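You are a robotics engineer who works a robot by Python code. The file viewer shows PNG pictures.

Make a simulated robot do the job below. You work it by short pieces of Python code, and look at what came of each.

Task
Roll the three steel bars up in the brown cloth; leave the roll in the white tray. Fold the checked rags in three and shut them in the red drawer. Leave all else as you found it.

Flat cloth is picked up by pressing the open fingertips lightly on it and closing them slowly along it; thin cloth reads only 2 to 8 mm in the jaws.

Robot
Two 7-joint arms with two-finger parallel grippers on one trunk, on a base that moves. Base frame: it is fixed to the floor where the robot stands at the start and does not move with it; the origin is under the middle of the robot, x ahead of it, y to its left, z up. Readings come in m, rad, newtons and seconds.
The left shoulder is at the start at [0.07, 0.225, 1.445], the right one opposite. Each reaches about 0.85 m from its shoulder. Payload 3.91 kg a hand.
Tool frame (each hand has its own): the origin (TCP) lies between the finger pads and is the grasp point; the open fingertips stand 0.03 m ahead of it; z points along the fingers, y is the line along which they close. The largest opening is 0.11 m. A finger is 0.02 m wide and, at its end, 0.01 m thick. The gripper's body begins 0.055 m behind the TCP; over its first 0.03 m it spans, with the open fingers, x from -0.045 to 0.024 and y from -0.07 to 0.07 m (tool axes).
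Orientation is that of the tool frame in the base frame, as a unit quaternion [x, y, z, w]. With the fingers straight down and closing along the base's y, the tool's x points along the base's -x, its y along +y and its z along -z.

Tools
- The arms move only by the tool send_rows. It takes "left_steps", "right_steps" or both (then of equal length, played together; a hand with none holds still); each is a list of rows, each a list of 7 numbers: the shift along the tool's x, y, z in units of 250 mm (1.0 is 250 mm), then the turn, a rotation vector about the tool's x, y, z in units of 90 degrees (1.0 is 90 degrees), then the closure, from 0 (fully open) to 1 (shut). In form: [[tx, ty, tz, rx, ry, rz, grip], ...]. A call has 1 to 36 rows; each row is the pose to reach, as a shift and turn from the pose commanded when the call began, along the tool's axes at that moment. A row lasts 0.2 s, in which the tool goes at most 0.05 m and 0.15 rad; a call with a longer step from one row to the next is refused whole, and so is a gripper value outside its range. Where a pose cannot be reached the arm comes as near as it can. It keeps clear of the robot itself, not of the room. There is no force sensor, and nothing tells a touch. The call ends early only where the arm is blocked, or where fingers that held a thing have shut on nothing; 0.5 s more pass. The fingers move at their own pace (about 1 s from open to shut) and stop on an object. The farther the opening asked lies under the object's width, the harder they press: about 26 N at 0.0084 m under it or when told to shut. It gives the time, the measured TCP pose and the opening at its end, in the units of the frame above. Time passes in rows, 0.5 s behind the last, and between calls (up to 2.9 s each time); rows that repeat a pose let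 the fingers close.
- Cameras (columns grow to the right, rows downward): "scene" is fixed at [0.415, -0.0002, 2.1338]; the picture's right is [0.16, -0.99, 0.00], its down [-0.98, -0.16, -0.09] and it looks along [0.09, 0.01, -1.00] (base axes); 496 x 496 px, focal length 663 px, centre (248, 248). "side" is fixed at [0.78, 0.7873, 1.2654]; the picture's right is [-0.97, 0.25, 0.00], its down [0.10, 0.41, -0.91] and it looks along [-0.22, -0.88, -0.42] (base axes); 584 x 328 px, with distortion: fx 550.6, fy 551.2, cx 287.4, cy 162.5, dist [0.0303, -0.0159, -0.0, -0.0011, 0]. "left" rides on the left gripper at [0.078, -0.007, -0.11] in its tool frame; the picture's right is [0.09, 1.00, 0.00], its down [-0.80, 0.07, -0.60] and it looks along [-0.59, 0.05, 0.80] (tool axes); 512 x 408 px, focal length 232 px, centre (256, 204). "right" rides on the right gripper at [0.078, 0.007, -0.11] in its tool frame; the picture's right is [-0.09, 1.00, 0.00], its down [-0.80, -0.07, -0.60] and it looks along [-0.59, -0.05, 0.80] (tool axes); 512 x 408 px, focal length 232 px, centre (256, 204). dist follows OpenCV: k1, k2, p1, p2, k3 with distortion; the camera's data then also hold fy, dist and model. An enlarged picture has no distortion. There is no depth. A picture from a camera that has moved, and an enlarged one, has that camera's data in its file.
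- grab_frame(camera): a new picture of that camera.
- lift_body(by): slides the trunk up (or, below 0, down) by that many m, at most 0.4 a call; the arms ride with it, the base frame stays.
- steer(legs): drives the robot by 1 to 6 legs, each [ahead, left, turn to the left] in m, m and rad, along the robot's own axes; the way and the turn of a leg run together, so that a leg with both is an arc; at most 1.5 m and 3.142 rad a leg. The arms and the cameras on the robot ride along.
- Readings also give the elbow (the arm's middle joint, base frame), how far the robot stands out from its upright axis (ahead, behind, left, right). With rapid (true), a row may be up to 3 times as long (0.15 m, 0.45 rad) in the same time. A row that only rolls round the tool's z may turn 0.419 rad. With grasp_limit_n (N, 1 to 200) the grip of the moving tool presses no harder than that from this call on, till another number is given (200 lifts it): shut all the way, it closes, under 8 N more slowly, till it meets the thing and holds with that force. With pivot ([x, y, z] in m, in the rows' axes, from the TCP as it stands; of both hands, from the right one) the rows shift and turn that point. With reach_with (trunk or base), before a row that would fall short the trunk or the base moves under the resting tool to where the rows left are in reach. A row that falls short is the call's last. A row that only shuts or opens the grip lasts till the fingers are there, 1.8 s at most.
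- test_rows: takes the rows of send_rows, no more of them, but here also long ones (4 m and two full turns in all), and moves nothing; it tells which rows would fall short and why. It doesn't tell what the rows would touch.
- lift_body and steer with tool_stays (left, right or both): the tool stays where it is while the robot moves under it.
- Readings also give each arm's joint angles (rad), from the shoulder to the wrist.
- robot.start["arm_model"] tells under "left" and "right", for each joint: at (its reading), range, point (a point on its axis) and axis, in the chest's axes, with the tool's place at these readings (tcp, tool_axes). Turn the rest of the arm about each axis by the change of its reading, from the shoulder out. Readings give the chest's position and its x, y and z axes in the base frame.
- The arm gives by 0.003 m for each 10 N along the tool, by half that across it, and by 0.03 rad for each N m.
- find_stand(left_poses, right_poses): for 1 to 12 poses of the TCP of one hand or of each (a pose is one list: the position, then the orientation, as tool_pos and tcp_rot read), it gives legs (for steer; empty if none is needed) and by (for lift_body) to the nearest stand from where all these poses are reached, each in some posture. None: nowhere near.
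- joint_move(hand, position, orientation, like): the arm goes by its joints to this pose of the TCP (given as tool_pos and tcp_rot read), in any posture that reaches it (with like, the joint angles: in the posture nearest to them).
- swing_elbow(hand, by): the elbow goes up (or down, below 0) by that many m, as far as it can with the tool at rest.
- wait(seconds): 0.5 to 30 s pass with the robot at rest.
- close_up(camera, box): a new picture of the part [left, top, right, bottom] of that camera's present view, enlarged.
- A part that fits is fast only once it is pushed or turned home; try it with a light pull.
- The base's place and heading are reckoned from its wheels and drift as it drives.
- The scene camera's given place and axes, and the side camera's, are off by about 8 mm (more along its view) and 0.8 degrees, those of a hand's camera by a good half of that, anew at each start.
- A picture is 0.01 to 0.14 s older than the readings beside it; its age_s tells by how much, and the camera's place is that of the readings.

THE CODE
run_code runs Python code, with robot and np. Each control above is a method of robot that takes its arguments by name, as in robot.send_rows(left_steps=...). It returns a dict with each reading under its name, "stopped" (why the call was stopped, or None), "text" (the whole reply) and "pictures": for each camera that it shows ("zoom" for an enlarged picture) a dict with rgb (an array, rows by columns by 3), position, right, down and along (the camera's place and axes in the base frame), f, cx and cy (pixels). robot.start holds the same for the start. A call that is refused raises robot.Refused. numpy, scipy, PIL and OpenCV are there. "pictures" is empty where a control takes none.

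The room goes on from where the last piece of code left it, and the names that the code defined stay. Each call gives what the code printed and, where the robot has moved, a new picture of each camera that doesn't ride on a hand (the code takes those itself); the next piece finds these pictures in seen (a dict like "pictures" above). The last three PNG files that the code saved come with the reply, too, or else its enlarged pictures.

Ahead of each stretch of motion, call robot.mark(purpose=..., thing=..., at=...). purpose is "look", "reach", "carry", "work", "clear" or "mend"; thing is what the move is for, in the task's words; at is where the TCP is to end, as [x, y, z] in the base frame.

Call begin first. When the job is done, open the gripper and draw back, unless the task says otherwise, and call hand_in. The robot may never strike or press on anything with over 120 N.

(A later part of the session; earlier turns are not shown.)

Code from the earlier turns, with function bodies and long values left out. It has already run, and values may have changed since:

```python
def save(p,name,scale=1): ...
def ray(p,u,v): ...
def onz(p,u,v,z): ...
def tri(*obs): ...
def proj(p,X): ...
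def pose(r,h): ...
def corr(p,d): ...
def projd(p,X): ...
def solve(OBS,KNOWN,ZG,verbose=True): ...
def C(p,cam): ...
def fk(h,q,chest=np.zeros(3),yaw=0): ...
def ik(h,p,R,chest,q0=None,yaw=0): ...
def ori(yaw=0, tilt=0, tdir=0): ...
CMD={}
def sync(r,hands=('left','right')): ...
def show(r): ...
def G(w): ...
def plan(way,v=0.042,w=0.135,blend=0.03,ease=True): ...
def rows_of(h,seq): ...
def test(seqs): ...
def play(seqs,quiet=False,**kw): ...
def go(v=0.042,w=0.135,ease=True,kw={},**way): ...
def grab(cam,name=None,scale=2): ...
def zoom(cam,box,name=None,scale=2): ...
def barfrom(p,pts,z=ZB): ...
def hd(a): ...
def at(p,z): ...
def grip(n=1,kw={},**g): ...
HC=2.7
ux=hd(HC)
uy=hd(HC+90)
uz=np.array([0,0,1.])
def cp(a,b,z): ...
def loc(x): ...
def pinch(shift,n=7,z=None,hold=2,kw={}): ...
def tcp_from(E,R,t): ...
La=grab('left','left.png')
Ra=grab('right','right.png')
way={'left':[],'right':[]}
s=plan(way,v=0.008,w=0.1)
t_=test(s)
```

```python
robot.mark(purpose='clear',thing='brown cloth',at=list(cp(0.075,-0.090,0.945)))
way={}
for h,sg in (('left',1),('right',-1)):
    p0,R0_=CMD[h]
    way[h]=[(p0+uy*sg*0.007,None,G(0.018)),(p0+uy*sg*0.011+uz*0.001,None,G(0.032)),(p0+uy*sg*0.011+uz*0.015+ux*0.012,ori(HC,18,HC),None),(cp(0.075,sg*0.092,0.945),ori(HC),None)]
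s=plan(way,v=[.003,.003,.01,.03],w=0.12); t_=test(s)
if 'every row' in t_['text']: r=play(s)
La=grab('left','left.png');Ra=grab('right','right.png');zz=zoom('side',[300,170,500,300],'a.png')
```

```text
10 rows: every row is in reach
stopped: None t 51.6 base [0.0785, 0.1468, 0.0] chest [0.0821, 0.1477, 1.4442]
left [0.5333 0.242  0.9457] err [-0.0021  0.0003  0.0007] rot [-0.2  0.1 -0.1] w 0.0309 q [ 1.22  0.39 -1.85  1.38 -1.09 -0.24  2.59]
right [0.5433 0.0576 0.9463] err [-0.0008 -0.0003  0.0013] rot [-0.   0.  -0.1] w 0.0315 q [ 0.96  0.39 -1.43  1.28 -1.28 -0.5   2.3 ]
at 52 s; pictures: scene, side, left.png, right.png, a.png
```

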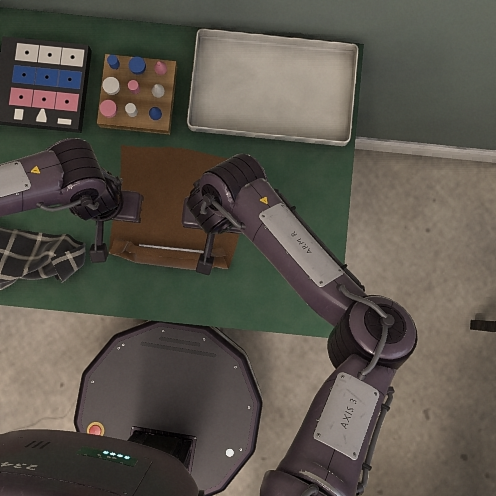

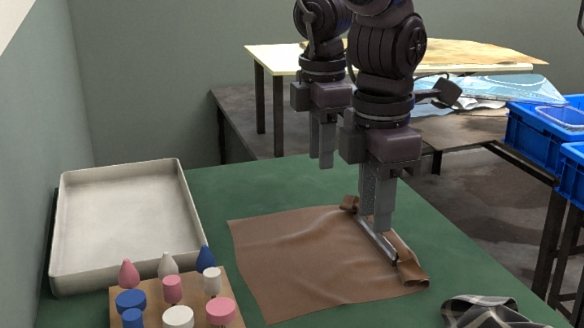

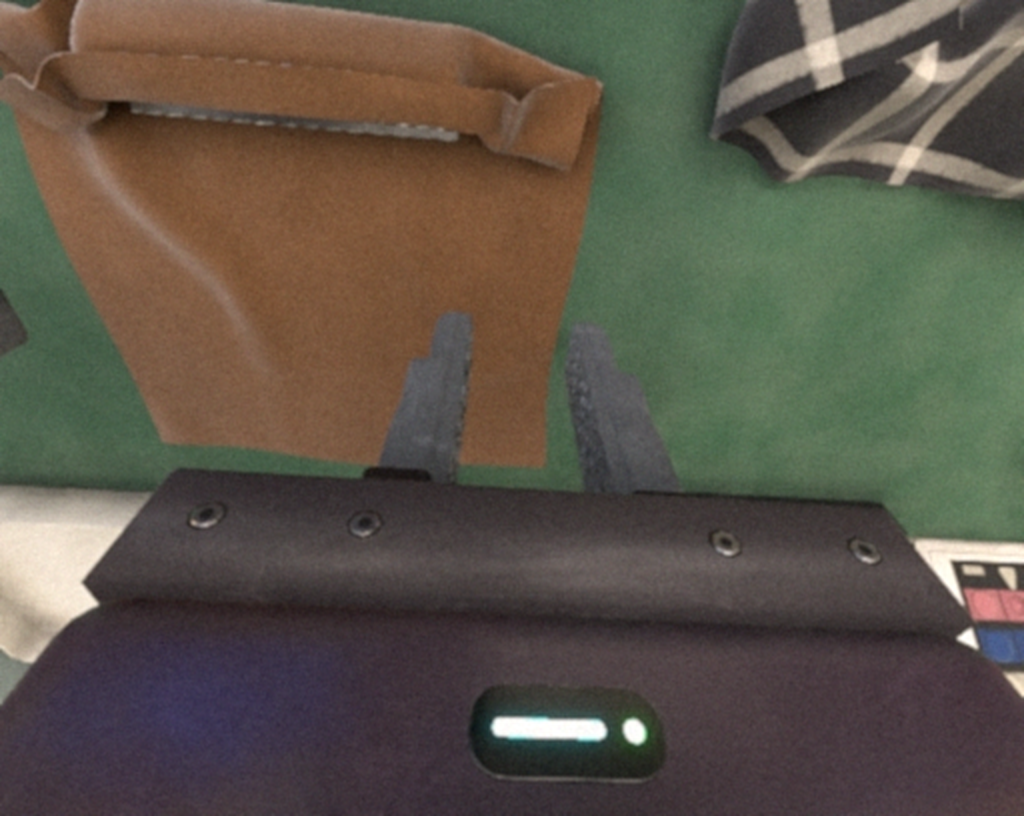

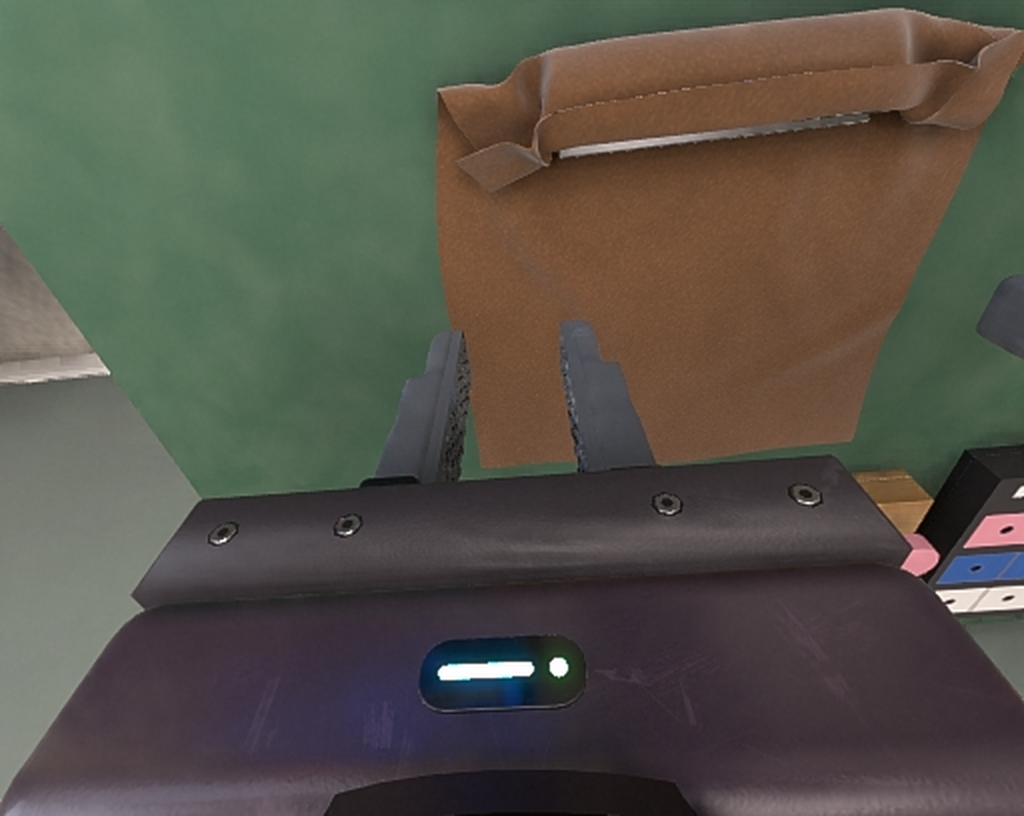

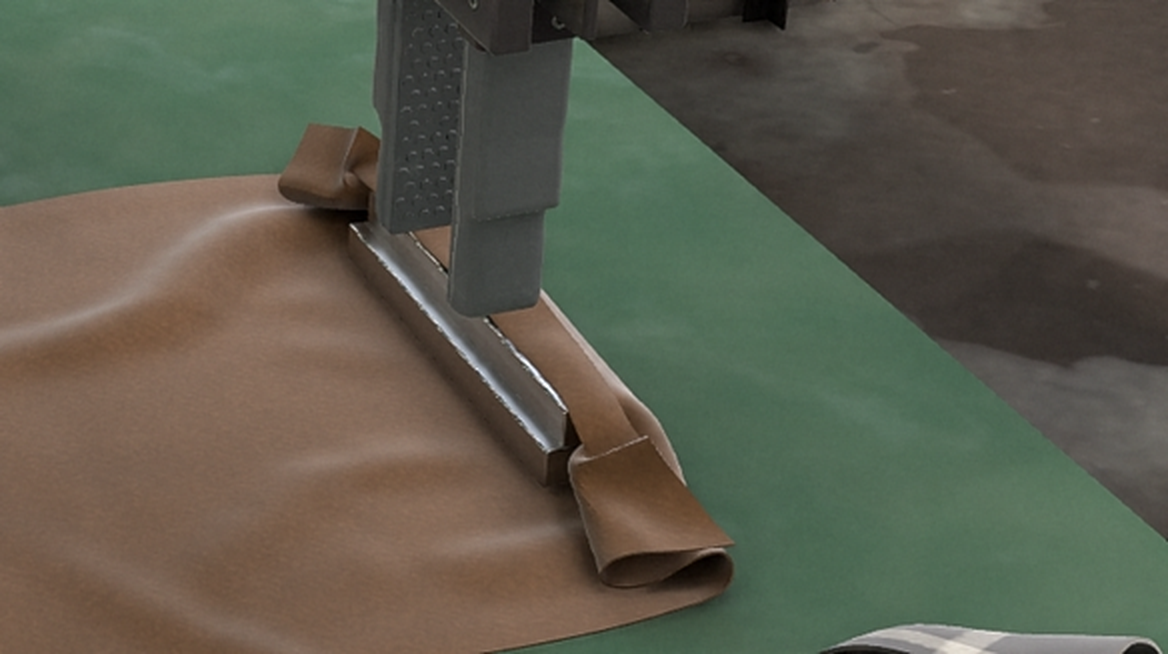

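```python
for nm,p,pts in [('L',La,[(545,467),(480,464),(330,457),(230,446),(164,442)]),('R',Ra,[(481,467),(560,464),(700,452),(852,441)])]:
    for u,v in pts: print(nm,loc(onz(p,u/2,v/2,0.821)))
print('bar edge',loc(onz(Ra,560/2,157/2,0.831)),loc(onz(Ra,868/2,122/2,0.831)),loc(onz(La,133/2,113/2,0.831)),loc(onz(La,457/2,139/2,0.831)))
robot.mark(purpose='reach',thing='brown cloth',at=list(cp(0.19,-0.088,0.866)))
r=robot.lift_body(by=-0.07); sync(r); show(r)
s=plan({'right':[(cp(0.19,-0.088,0.878),ori(90+HC),G(0.03))],'left':[(cp(0.19,0.092,0.878),ori(-90+HC),G(0.03))]},w=0.14); t_=test(s)
```

```text
L [0.215  0.1239 0.821 ]
L [0.2162 0.0801 0.821 ]
L [ 0.2189 -0.0194  0.821 ]
L [ 0.215 -0.083  0.821]
L [ 0.2153 -0.1249  0.821 ]
R [ 0.2168 -0.1279  0.821 ]
R [ 0.2192 -0.0731  0.821 ]
R [0.2173 0.0219 0.821 ]
R [0.217  0.1214 0.821 ]
bar edge [ 0.0286 -0.0676  0.831 ] [0.0278 0.0604 0.831 ] [ 0.0282 -0.0663  0.831 ] [0.026  0.0626 0.831 ]
stopped: None t 53.0 base [0.0785, 0.1468, 0.0] chest [0.0818, 0.1477, 1.3752]
left [0.5333 0.2417 0.8766] err [0. 0. 0.] rot [0. 0. 0.] w 0.0309 q [ 1.22  0.39 -1.85  1.38 -1.1  -0.24  2.59]
right [0.5434 0.0579 0.877 ] err [0. 0. 0.] rot [0. 0. 0.] w 0.0315 q [ 0.97  0.39 -1.44  1.28 -1.28 -0.49  2.3 ]
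14 rows: every row is in reach
at 53 s; pictures: scene, side
```

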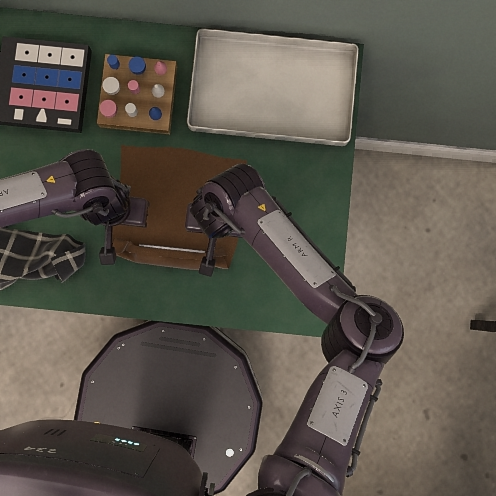

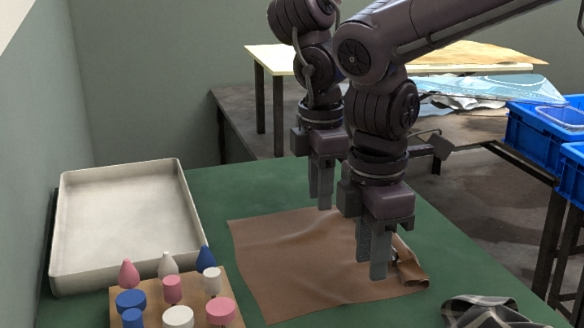

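```python
print('near side',loc(onz(Ra,700/2,26/2,0.83)),loc(onz(La,350/2,8/2,0.83)), 'hem front',loc(onz(Ra,700/2,133/2,0.843)))
robot.mark(purpose='reach',thing='brown cloth',at=list(cp(0.194,-0.090,0.8485)))
s=plan({'right':[(cp(0.194,-0.090,0.872),ori(90+HC),G(0.028)),(cp(0.194,-0.090,0.855),None,None),(cp(0.194,-0.090,0.848),None,None)],
        'left':[(cp(0.193,0.088,0.872),ori(-90+HC),G(0.028)),(cp(0.193,0.088,0.855),None,None),(cp(0.193,0.088,0.848),None,None)]},v=[.042,.012,.005],w=0.14); t_=test(s)
if 'every row' in t_['text']: r=play(s)
La=grab('left','left.png');Ra=grab('right','right.png');zz=zoom('scene',[100,215,250,295],'a.png')
```

```text
near side [-0.0103 -0.0134  0.83  ] [-0.0116  0.0235  0.83  ] hem front [ 0.0236 -0.0127  0.843 ]
16 rows: every row is in reach
stopped: None t 56.6 base [0.0785, 0.1468, 0.0] chest [0.0793, 0.148, 1.3753]
left [0.6549 0.2432 0.8512] err [ 0.0015 -0.0001  0.0032] rot [-0.1 -0.2  0.3] w 0.0279 q [ 1.26 -0.04 -2.24  0.58 -0.91  0.32  0.89]
right [0.6665 0.0671 0.8511] err [0.0037 0.0016 0.0031] rot [ 0.1 -0.2 -0.1] w 0.0281 q [ 1.16 -0.21 -2.31  0.23 -0.96  0.46  0.7 ]
at 57 s; pictures: scene, side, left.png, right.png, a.png
```

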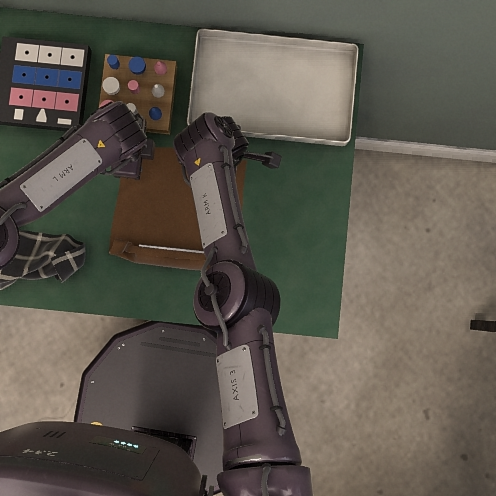

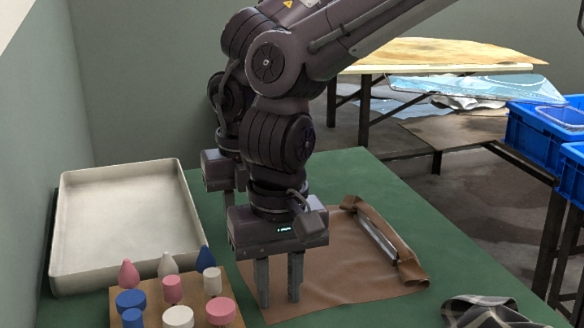

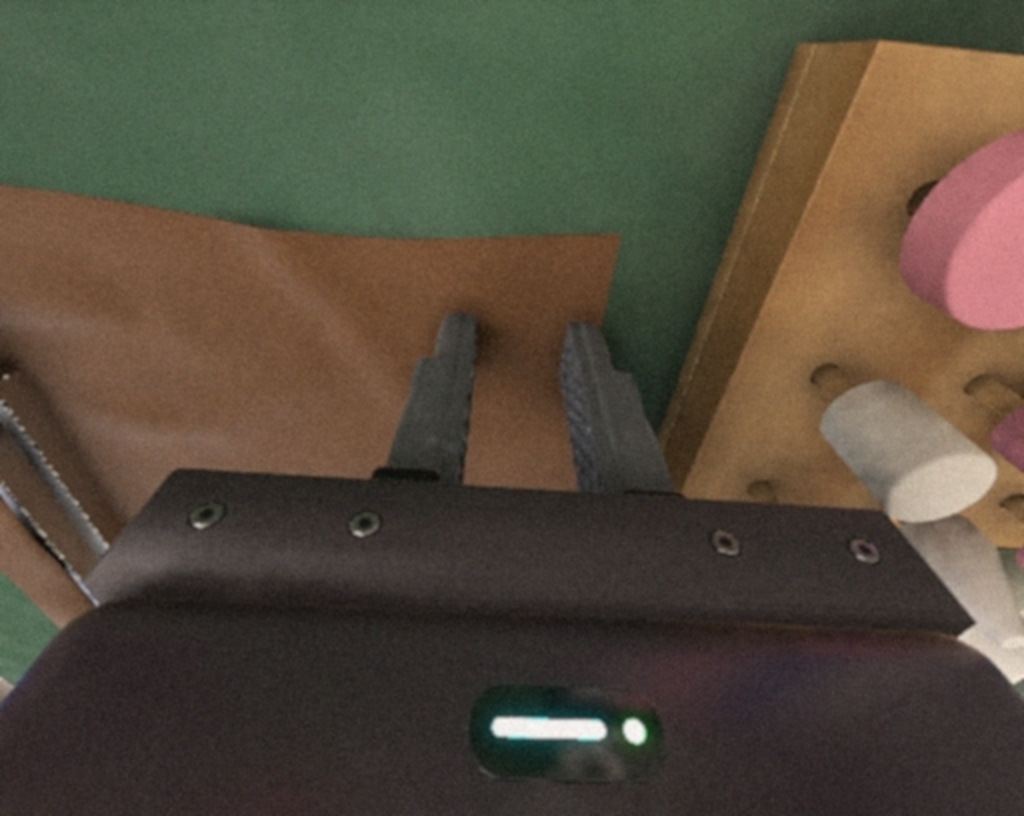

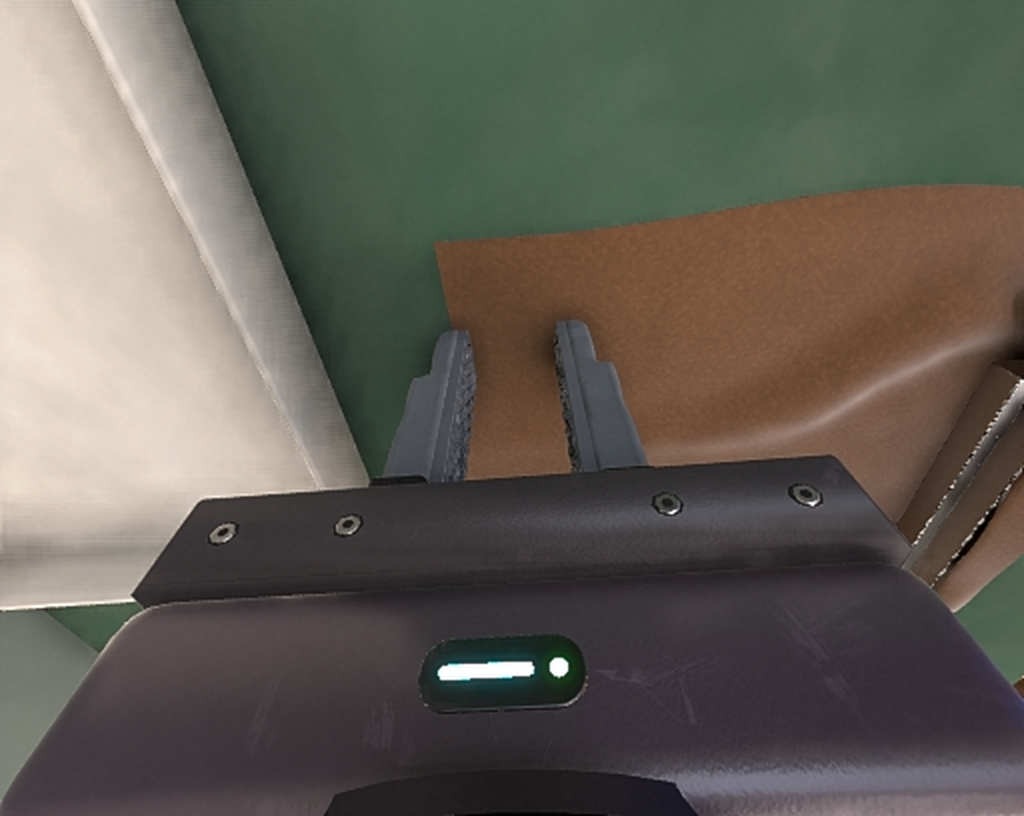

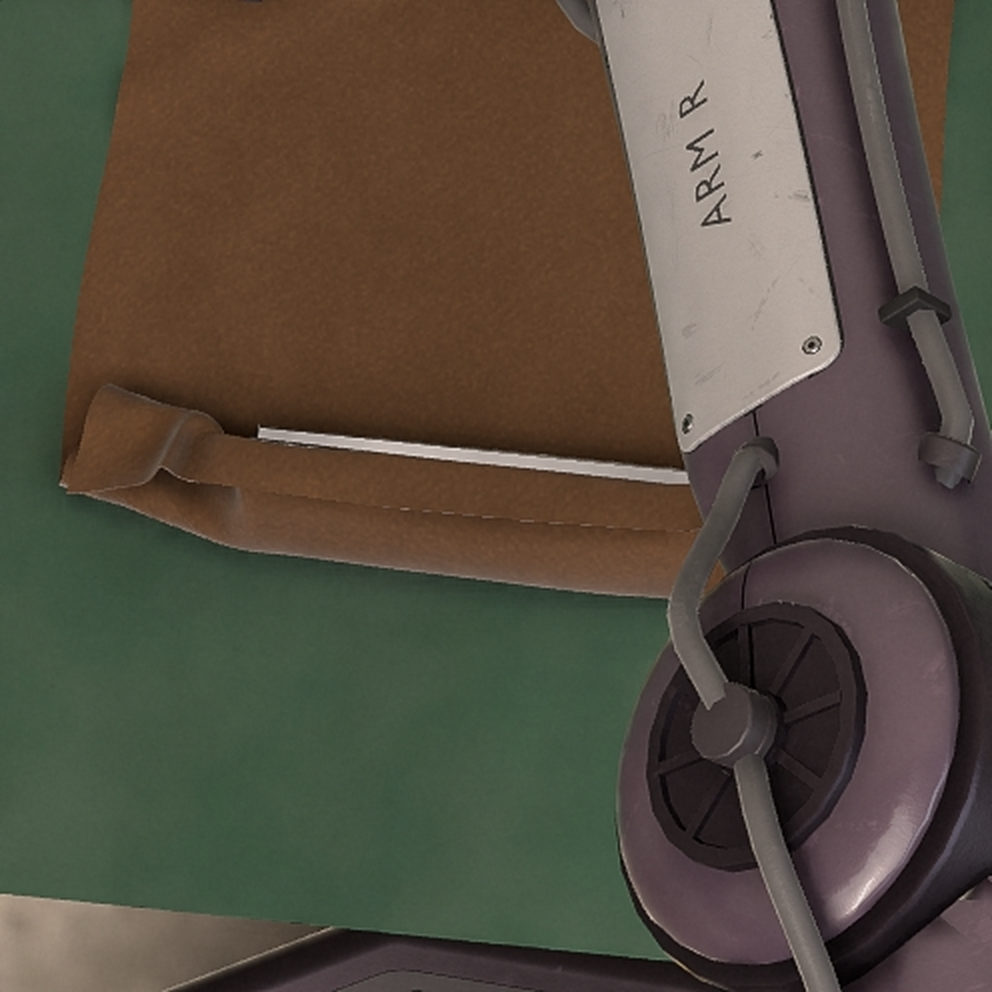

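```python
robot.mark(purpose='work',thing='brown cloth',at=list(cp(0.181,-0.090,0.848)))
r=pinch({'right':-ux*0.013,'left':-ux*0.013},z=0.8482)
La=grab('left','left.png');Ra=grab('right','right.png');zz=zoom('side',[210,190,410,328],'a.png')
```

```text
stopped: None t 59.1 base [0.0786, 0.1468, 0.0] chest [0.0826, 0.148, 1.3755]
left [0.6454 0.2427 0.8512] err [0.0049 0.     0.003 ] rot [ 0.  -0.6  0.1] w 0.0019 q [ 1.28  0.03 -2.2   0.72 -0.91  0.23  0.92]
right [0.6573 0.0668 0.851 ] err [0.0075 0.0019 0.0028] rot [ 0.2 -0.5  0.3] w 0.006 q [ 1.22 -0.07 -2.14  0.5  -0.97  0.26  0.71]
at 59 s; pictures: scene, side, left.png, right.png, a.png
```

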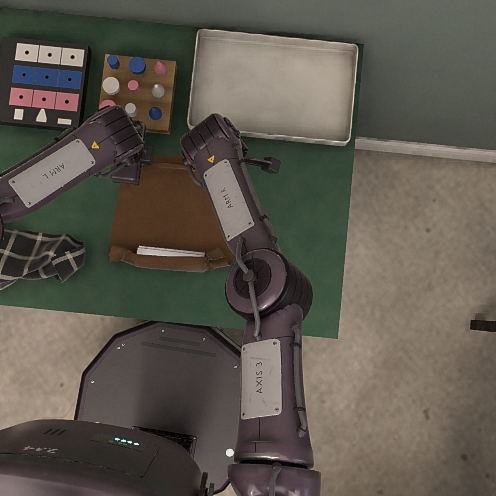

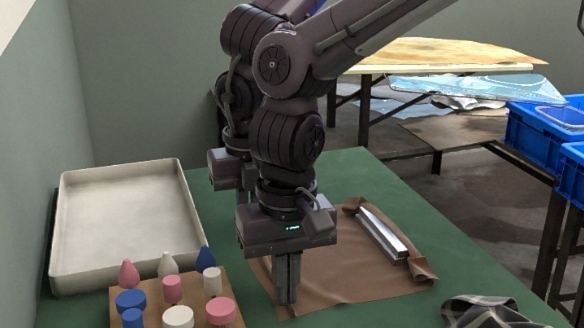

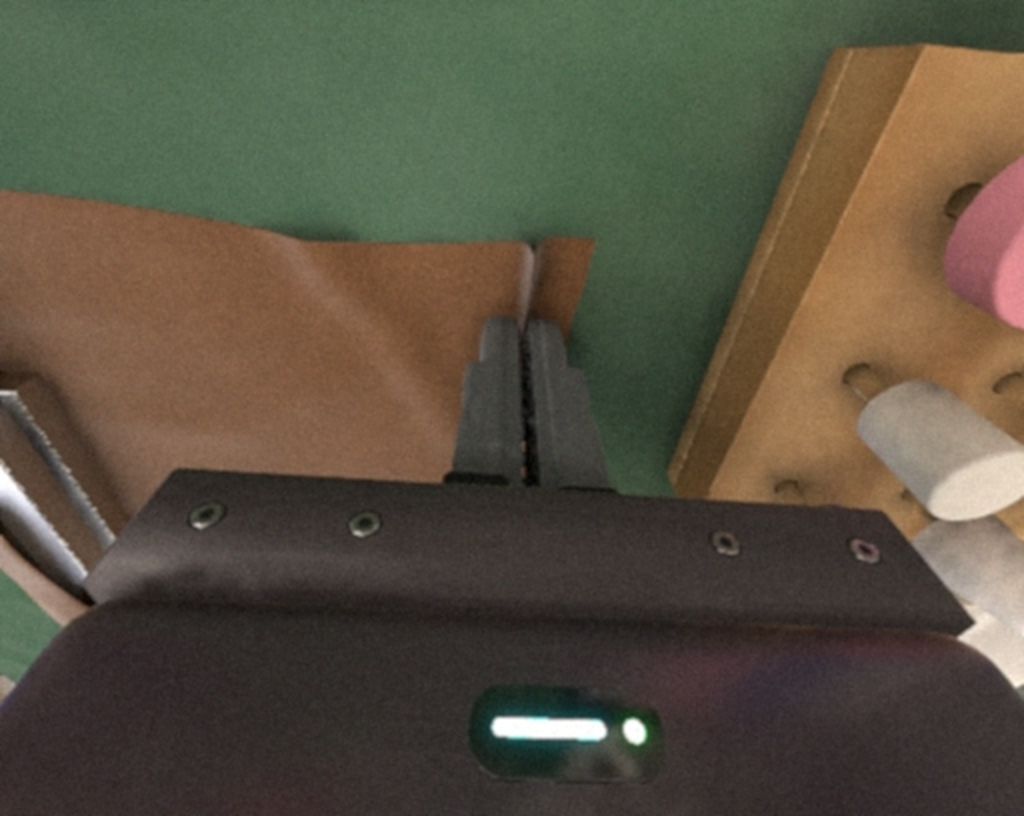

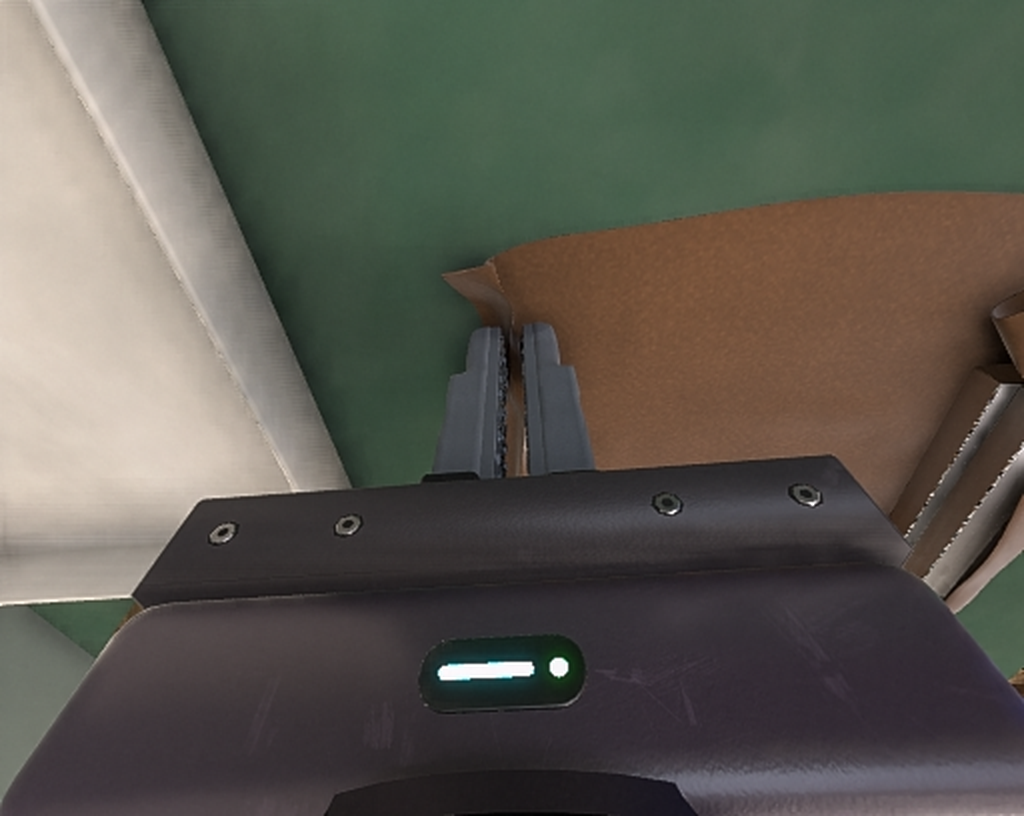

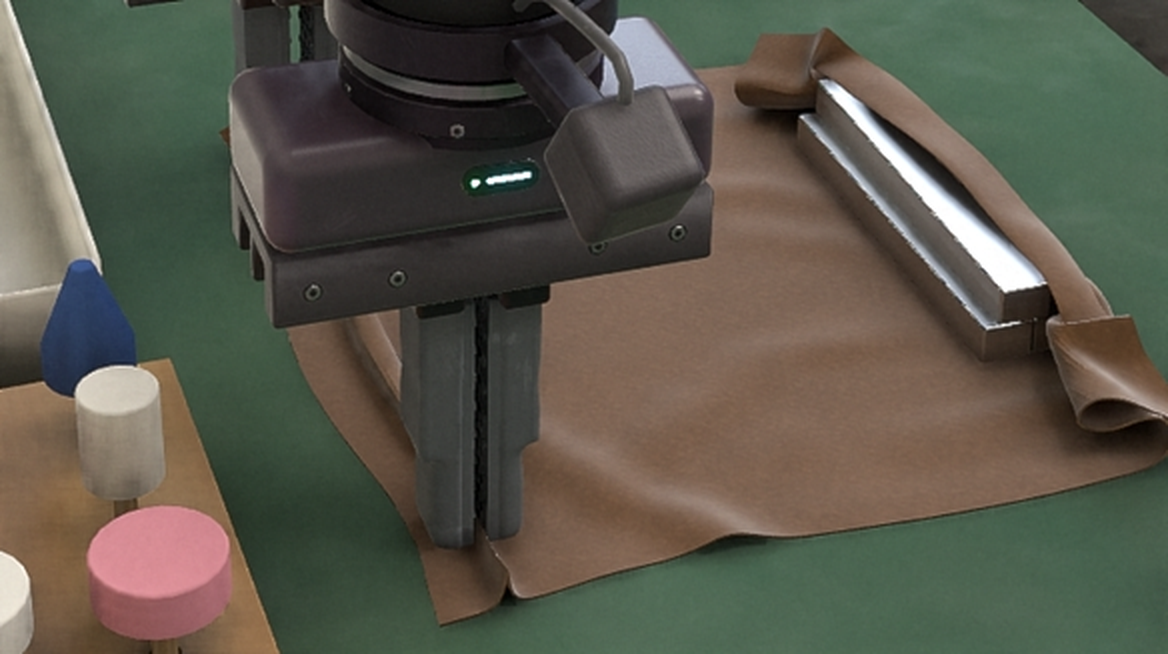

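```python
zb=zoom('right',[205,110,325,240],'right.png');zz=zoom('scene',[100,215,250,295],'a.png');z5=zoom('side',[330,185,450,300],'b.png')
for u,v in [(255,428),(255,480),(600,460),(600,530),(600,600),(70,520)]: print(loc(onz(zz,u/2,v/2,0.831)))
```

```text
[0.0236 0.0626 0.831 ]
[0.0084 0.0606 0.831 ]
[ 0.026  -0.0394  0.831 ]
[ 0.0056 -0.0419  0.831 ]
[-0.0149 -0.0444  0.831 ]
[-0.0096  0.113   0.831 ]
at 59 s; pictures: right.png, a.png, b.png
```

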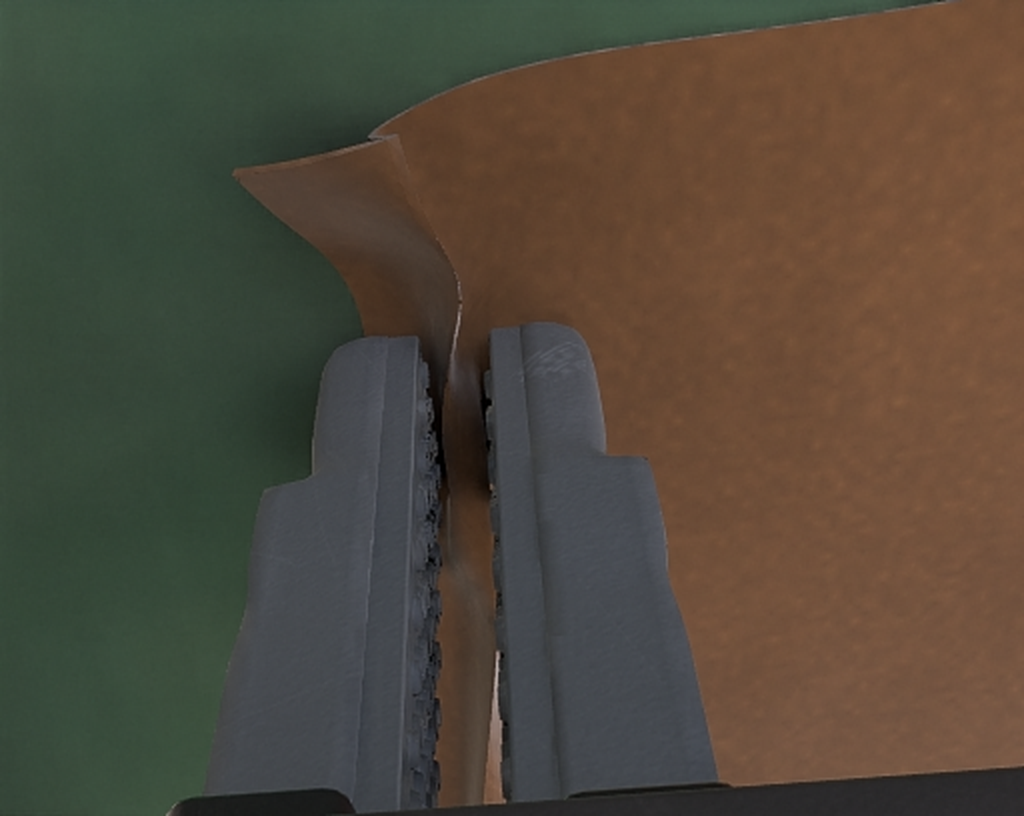

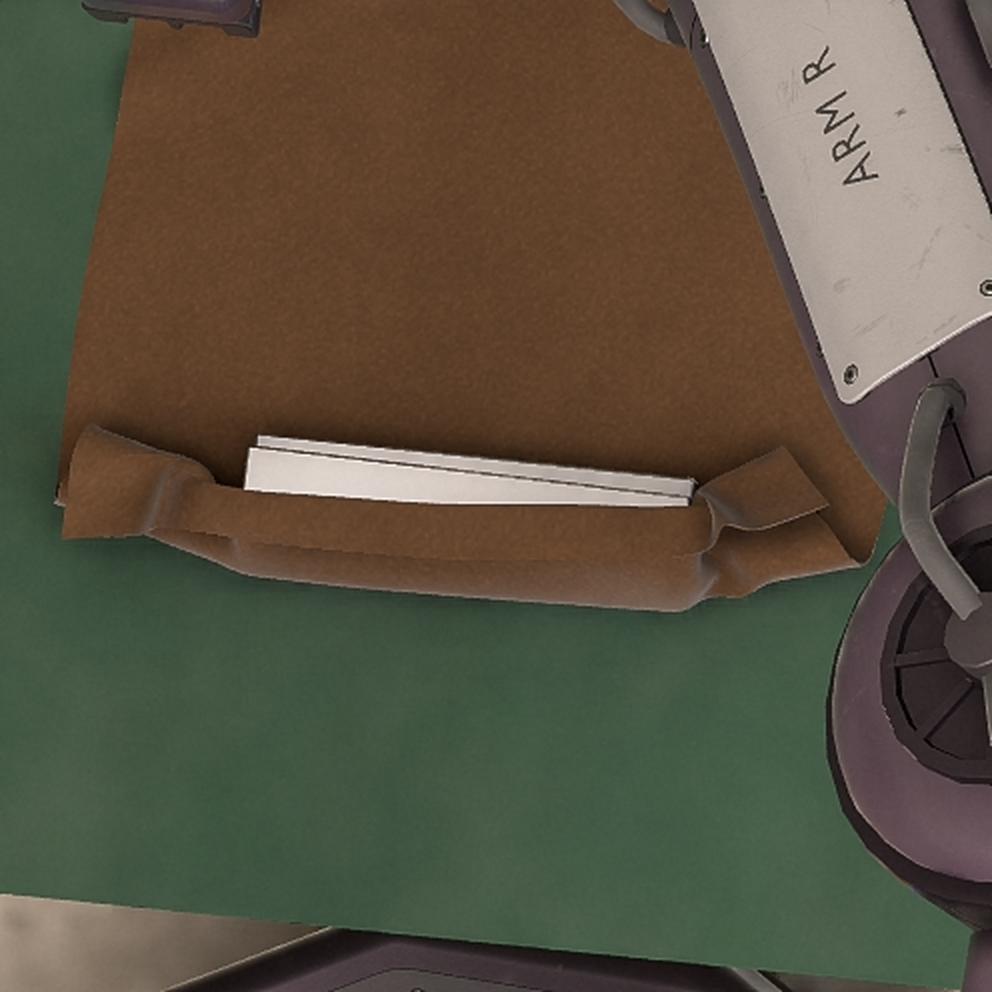

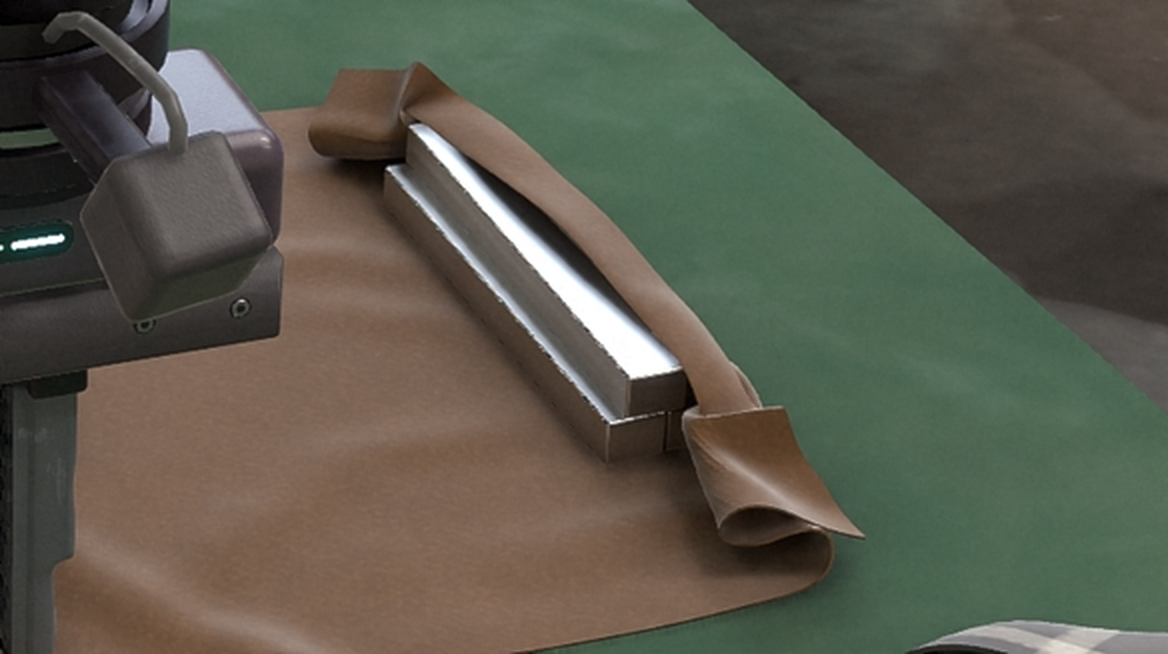

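```python
way={}
for h,b in (('left',0.087),('right',-0.088)):
    way[h]=[(cp(0.183,b,0.852),None,None),(cp(0.181,b,0.858),None,None)]+[(cp(a,b,0.851+dz),None,None) for a,dz in [(0.164,0.051),(0.130,0.104),(0.076,0.137),(0.025,0.146),(-0.033,0.133),(-0.076,0.100),(-0.099,0.056),(-0.104,0.030)]]
s=plan(way,v=[.002,.006]+[.03]*6+[.025,.02]); t_=test(s)
if 'every row' in t_['text']:
    robot.mark(purpose='work',thing='brown cloth',at=list(way['right'][-1][0]))
    r=play(s)
La=grab('left','left.png');Ra=grab('right','right.png');zz=zoom('side',[330,170,530,300],'a.png')
```

```text
20 rows: every row is in reach
stopped: None t 63.5 base [0.0785, 0.1468, 0.0] chest [0.0805, 0.1475, 1.3747]
left [0.3568 0.2286 0.8798] err [-0.      0.0003 -0.0012] rot [ 0.1 -0.2  0.1] w 0.0019 q [ 1.29  0.4  -2.15  1.93 -0.99 -0.48  1.51]
right [0.3642 0.053  0.8805] err [-0.0009 -0.0005 -0.0005] rot [ 0.1  0.2 -0.3] w 0.002 q [ 1.25  0.49 -2.09  1.93 -1.02 -0.49  1.33]
at 63 s; pictures: scene, side, left.png, right.png, a.png
```

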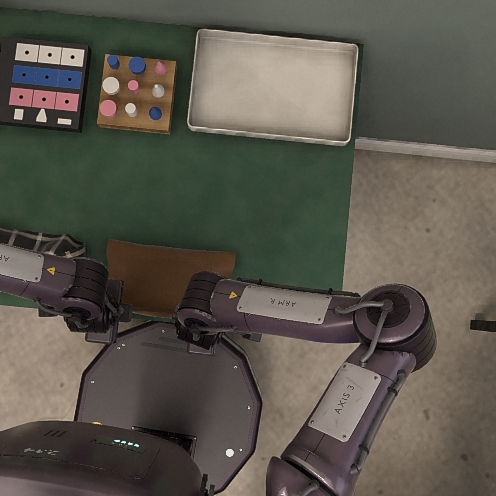

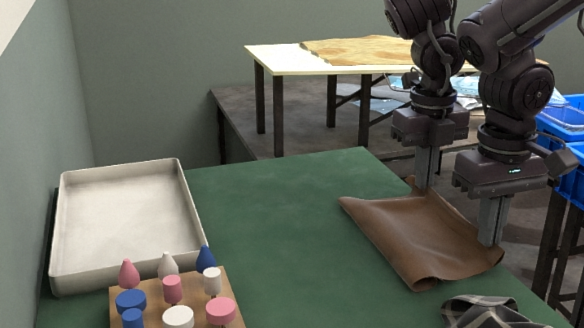

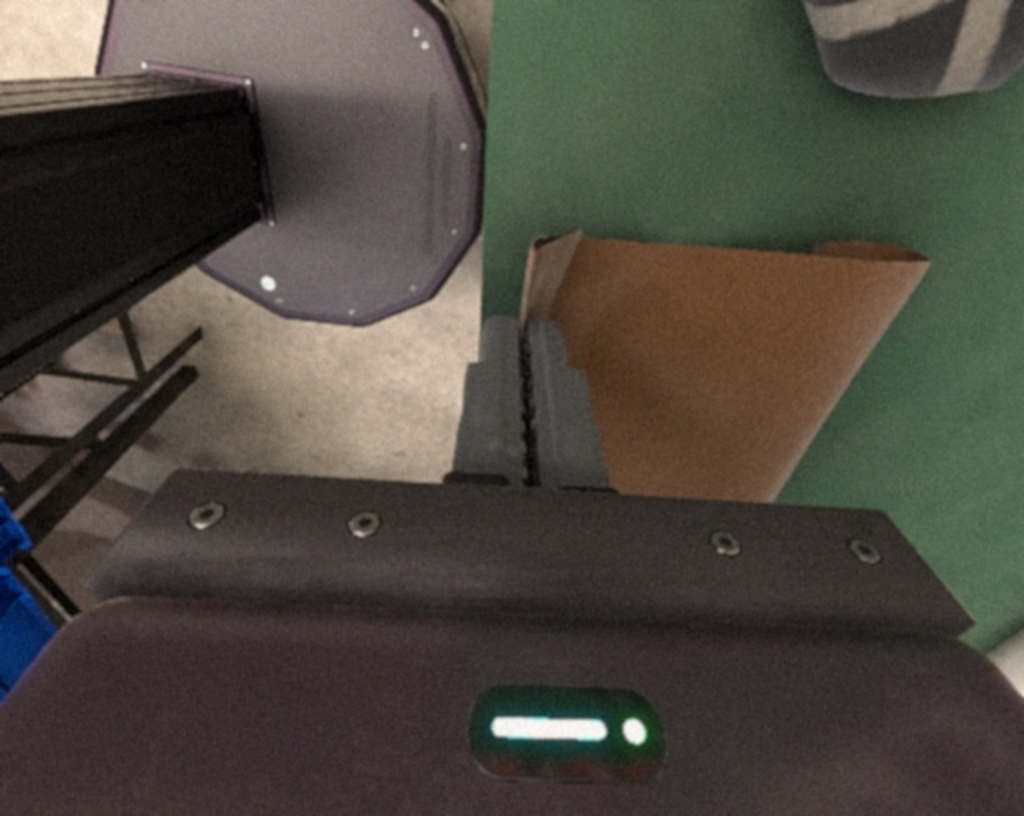

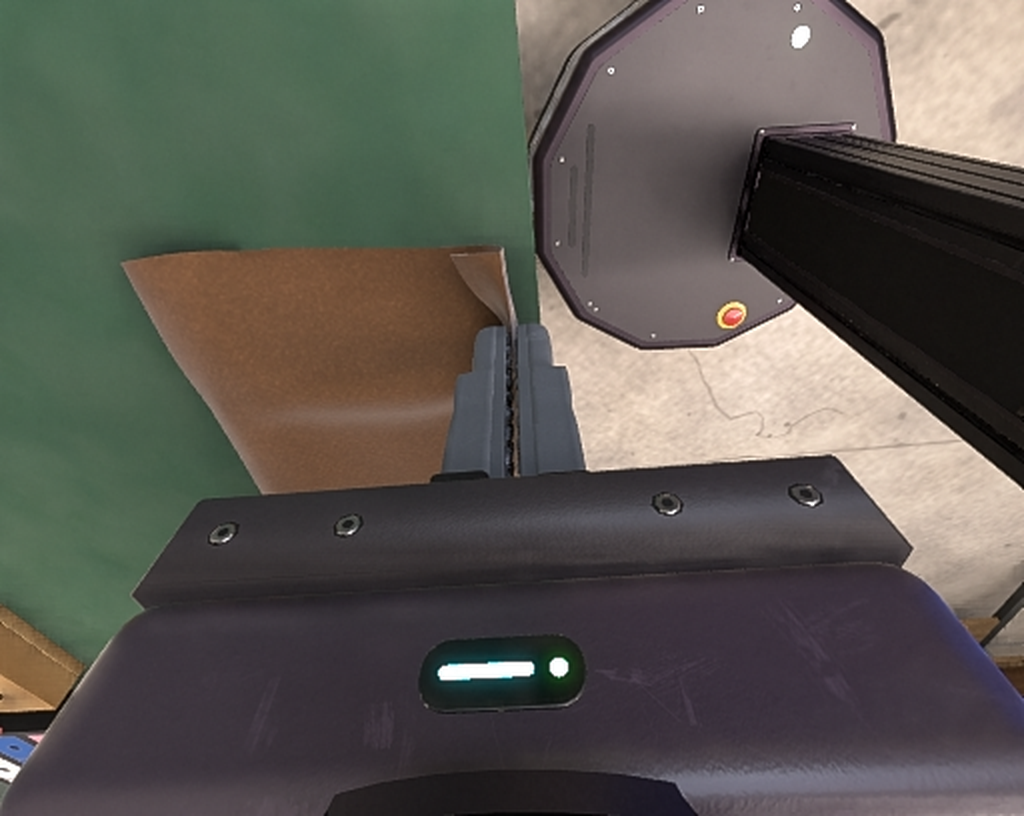

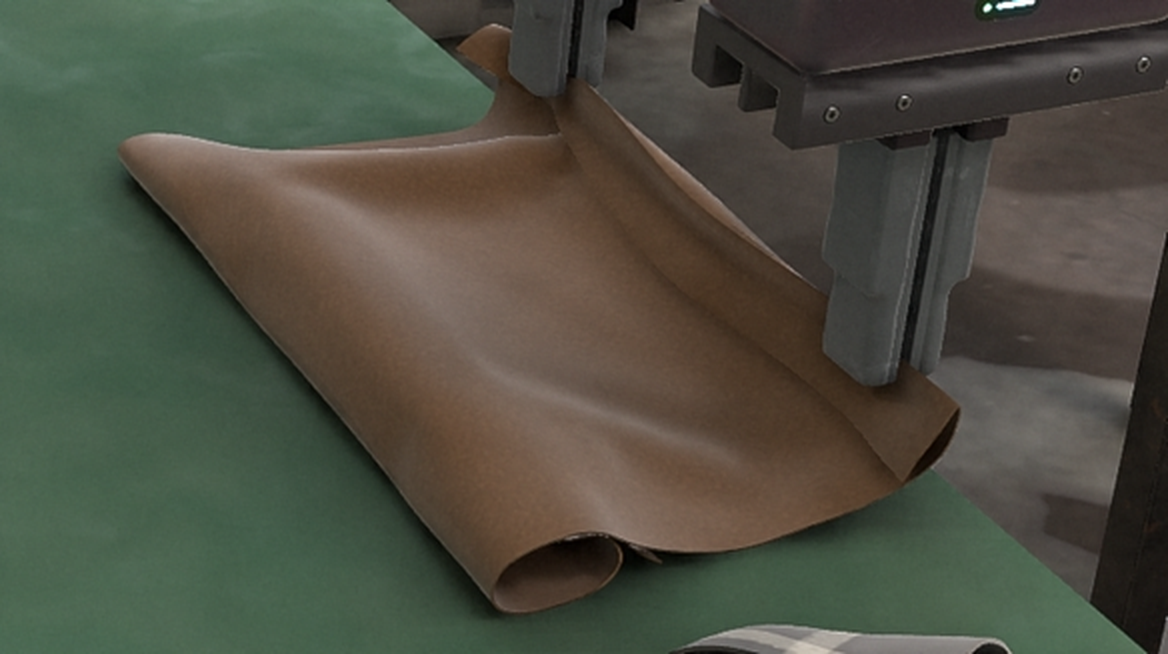

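```python
zs_=zoom('scene',[100,215,250,325],'a.png')
for nm,p,pts in [('L',La,[(928,262),(850,380),(780,497)]),('R',Ra,[(122,263),(200,392),(262,492)])]:
    for u,v in pts: print(nm,loc(onz(p,u/2,v/2,0.833)))
for u,v in [(495,590),(555,598),(615,560),(660,562),(903,482),(590,535)]: print([loc(onz(zz,u/2,v/2,z)) for z in (0.822,0.832,0.842)])
```

```text
L [0.0269 0.1202 0.833 ]
L [0.0253 0.0739 0.833 ]
L [0.0266 0.0082 0.833 ]
R [ 0.0255 -0.1259  0.833 ]
R [ 0.0255 -0.0721  0.833 ]
R [ 0.0246 -0.0127  0.833 ]
[array([0.0225, 0.1131, 0.822 ]), array([0.0298, 0.1247, 0.832 ]), array([0.0371, 0.1362, 0.842 ])]
[array([0.0096, 0.1205, 0.822 ]), array([0.0172, 0.1319, 0.832 ]), array([0.0248, 0.1433, 0.842 ])]
[array([-0.0131,  0.1111,  0.822 ]), array([-0.005 ,  0.1227,  0.832 ]), array([0.0031, 0.1342, 0.842 ])]
[array([-0.0238,  0.1152,  0.822 ]), array([-0.0154,  0.1267,  0.832 ]), array([-0.0071,  0.1382,  0.842 ])]
[array([-0.1052,  0.1035,  0.822 ]), array([-0.095 ,  0.1152,  0.832 ]), array([-0.0848,  0.127 ,  0.842 ])]
[array([-0.0125,  0.0997,  0.822 ]), array([-0.0044,  0.1115,  0.832 ]), array([0.0036, 0.1233, 0.842 ])]
at 63 s; pictures: a.png
```

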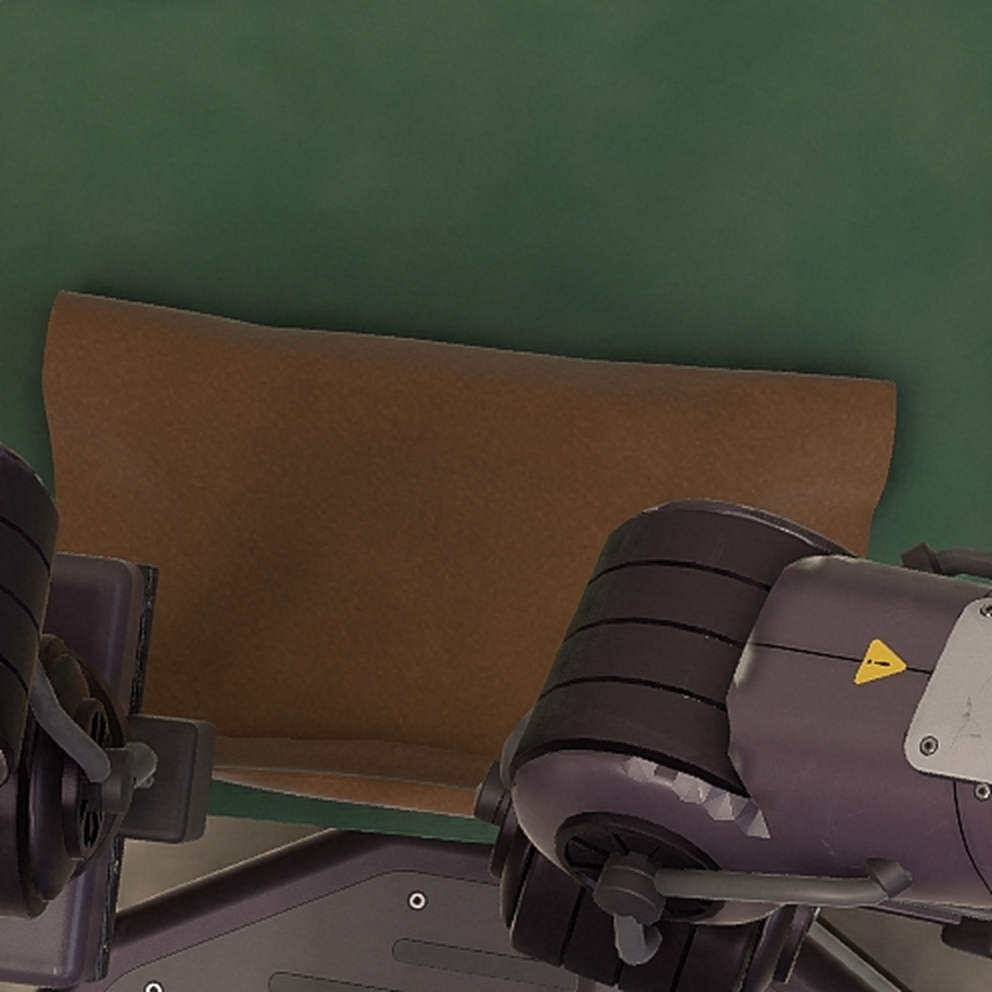

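```python
robot.mark(purpose='work',thing='brown cloth',at=list(cp(-0.107,-0.088,0.860)))
way={h:[(cp(-0.107,b,0.860),None,None)] for h,b in (('left',0.087),('right',-0.088))}
s=plan(way,v=.012)
for h in s: s[h].append((*s[h][-1][:2],G(0.022)))
r=play(s)
robot.mark(purpose='reach',thing='roll',at=list(cp(-0.002,0,0.885)))
way={'left':[(cp(-0.118,0.088,0.872),None,None),(cp(-0.115,0.095,0.905),None,None),(cp(0.02,0.175,0.90),None,None),(cp(0.02,0.18,0.895),None,None)],
     'right':[(cp(-0.118,-0.088,0.872),None,None),(cp(-0.115,-0.085,0.905),None,None),(cp(-0.002,-0.002,0.905),None,G(0.07)),(cp(-0.002,-0.002,0.89),None,None)]}
s=plan(way,v=[.015,.03,.042,.02]); t_=test(s)
if 'every row' in t_['text']: r=play(s)
La=grab('left','left.png');Ra=grab('right','right.png');zz=zoom('side',[330,170,530,300],'a.png')
```

```text
stopped: None t 64.9 base [0.0785, 0.1468, 0.0] chest [0.0806, 0.1475, 1.3746]
left [0.354  0.2286 0.8587] err [ 0.0002  0.0004 -0.0013] rot [ 0.1 -0.1  0.1] w 0.0219 q [ 1.24  0.39 -2.17  1.87 -0.94 -0.5   1.47]
right [0.3619 0.0527 0.8593] err [-0.0002 -0.0007 -0.0007] rot [ 0.  -0.2 -0.2] w 0.0219 q [ 1.2   0.48 -2.11  1.88 -0.96 -0.52  1.29]
9 rows: every row is in reach
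stopped: None t 67.7 base [0.0785, 0.1468, 0.0] chest [0.0813, 0.1489, 1.3746]
left [0.477  0.327  0.8947] err [ 0.0007 -0.     -0.0003] rot [ 0.  -0.2  0.1] w 0.0219 q [ 1.45  0.65 -2.17  1.76 -0.92 -0.22  1.12]
right [0.4625 0.1448 0.8895] err [-0.0004  0.0006 -0.0005] rot [ 0.1 -0.1 -0.2] w 0.0694 q [ 1.28  0.18 -1.96  1.51 -1.11 -0.27  1.29]
at 68 s; pictures: scene, side, left.png, right.png, a.png
```

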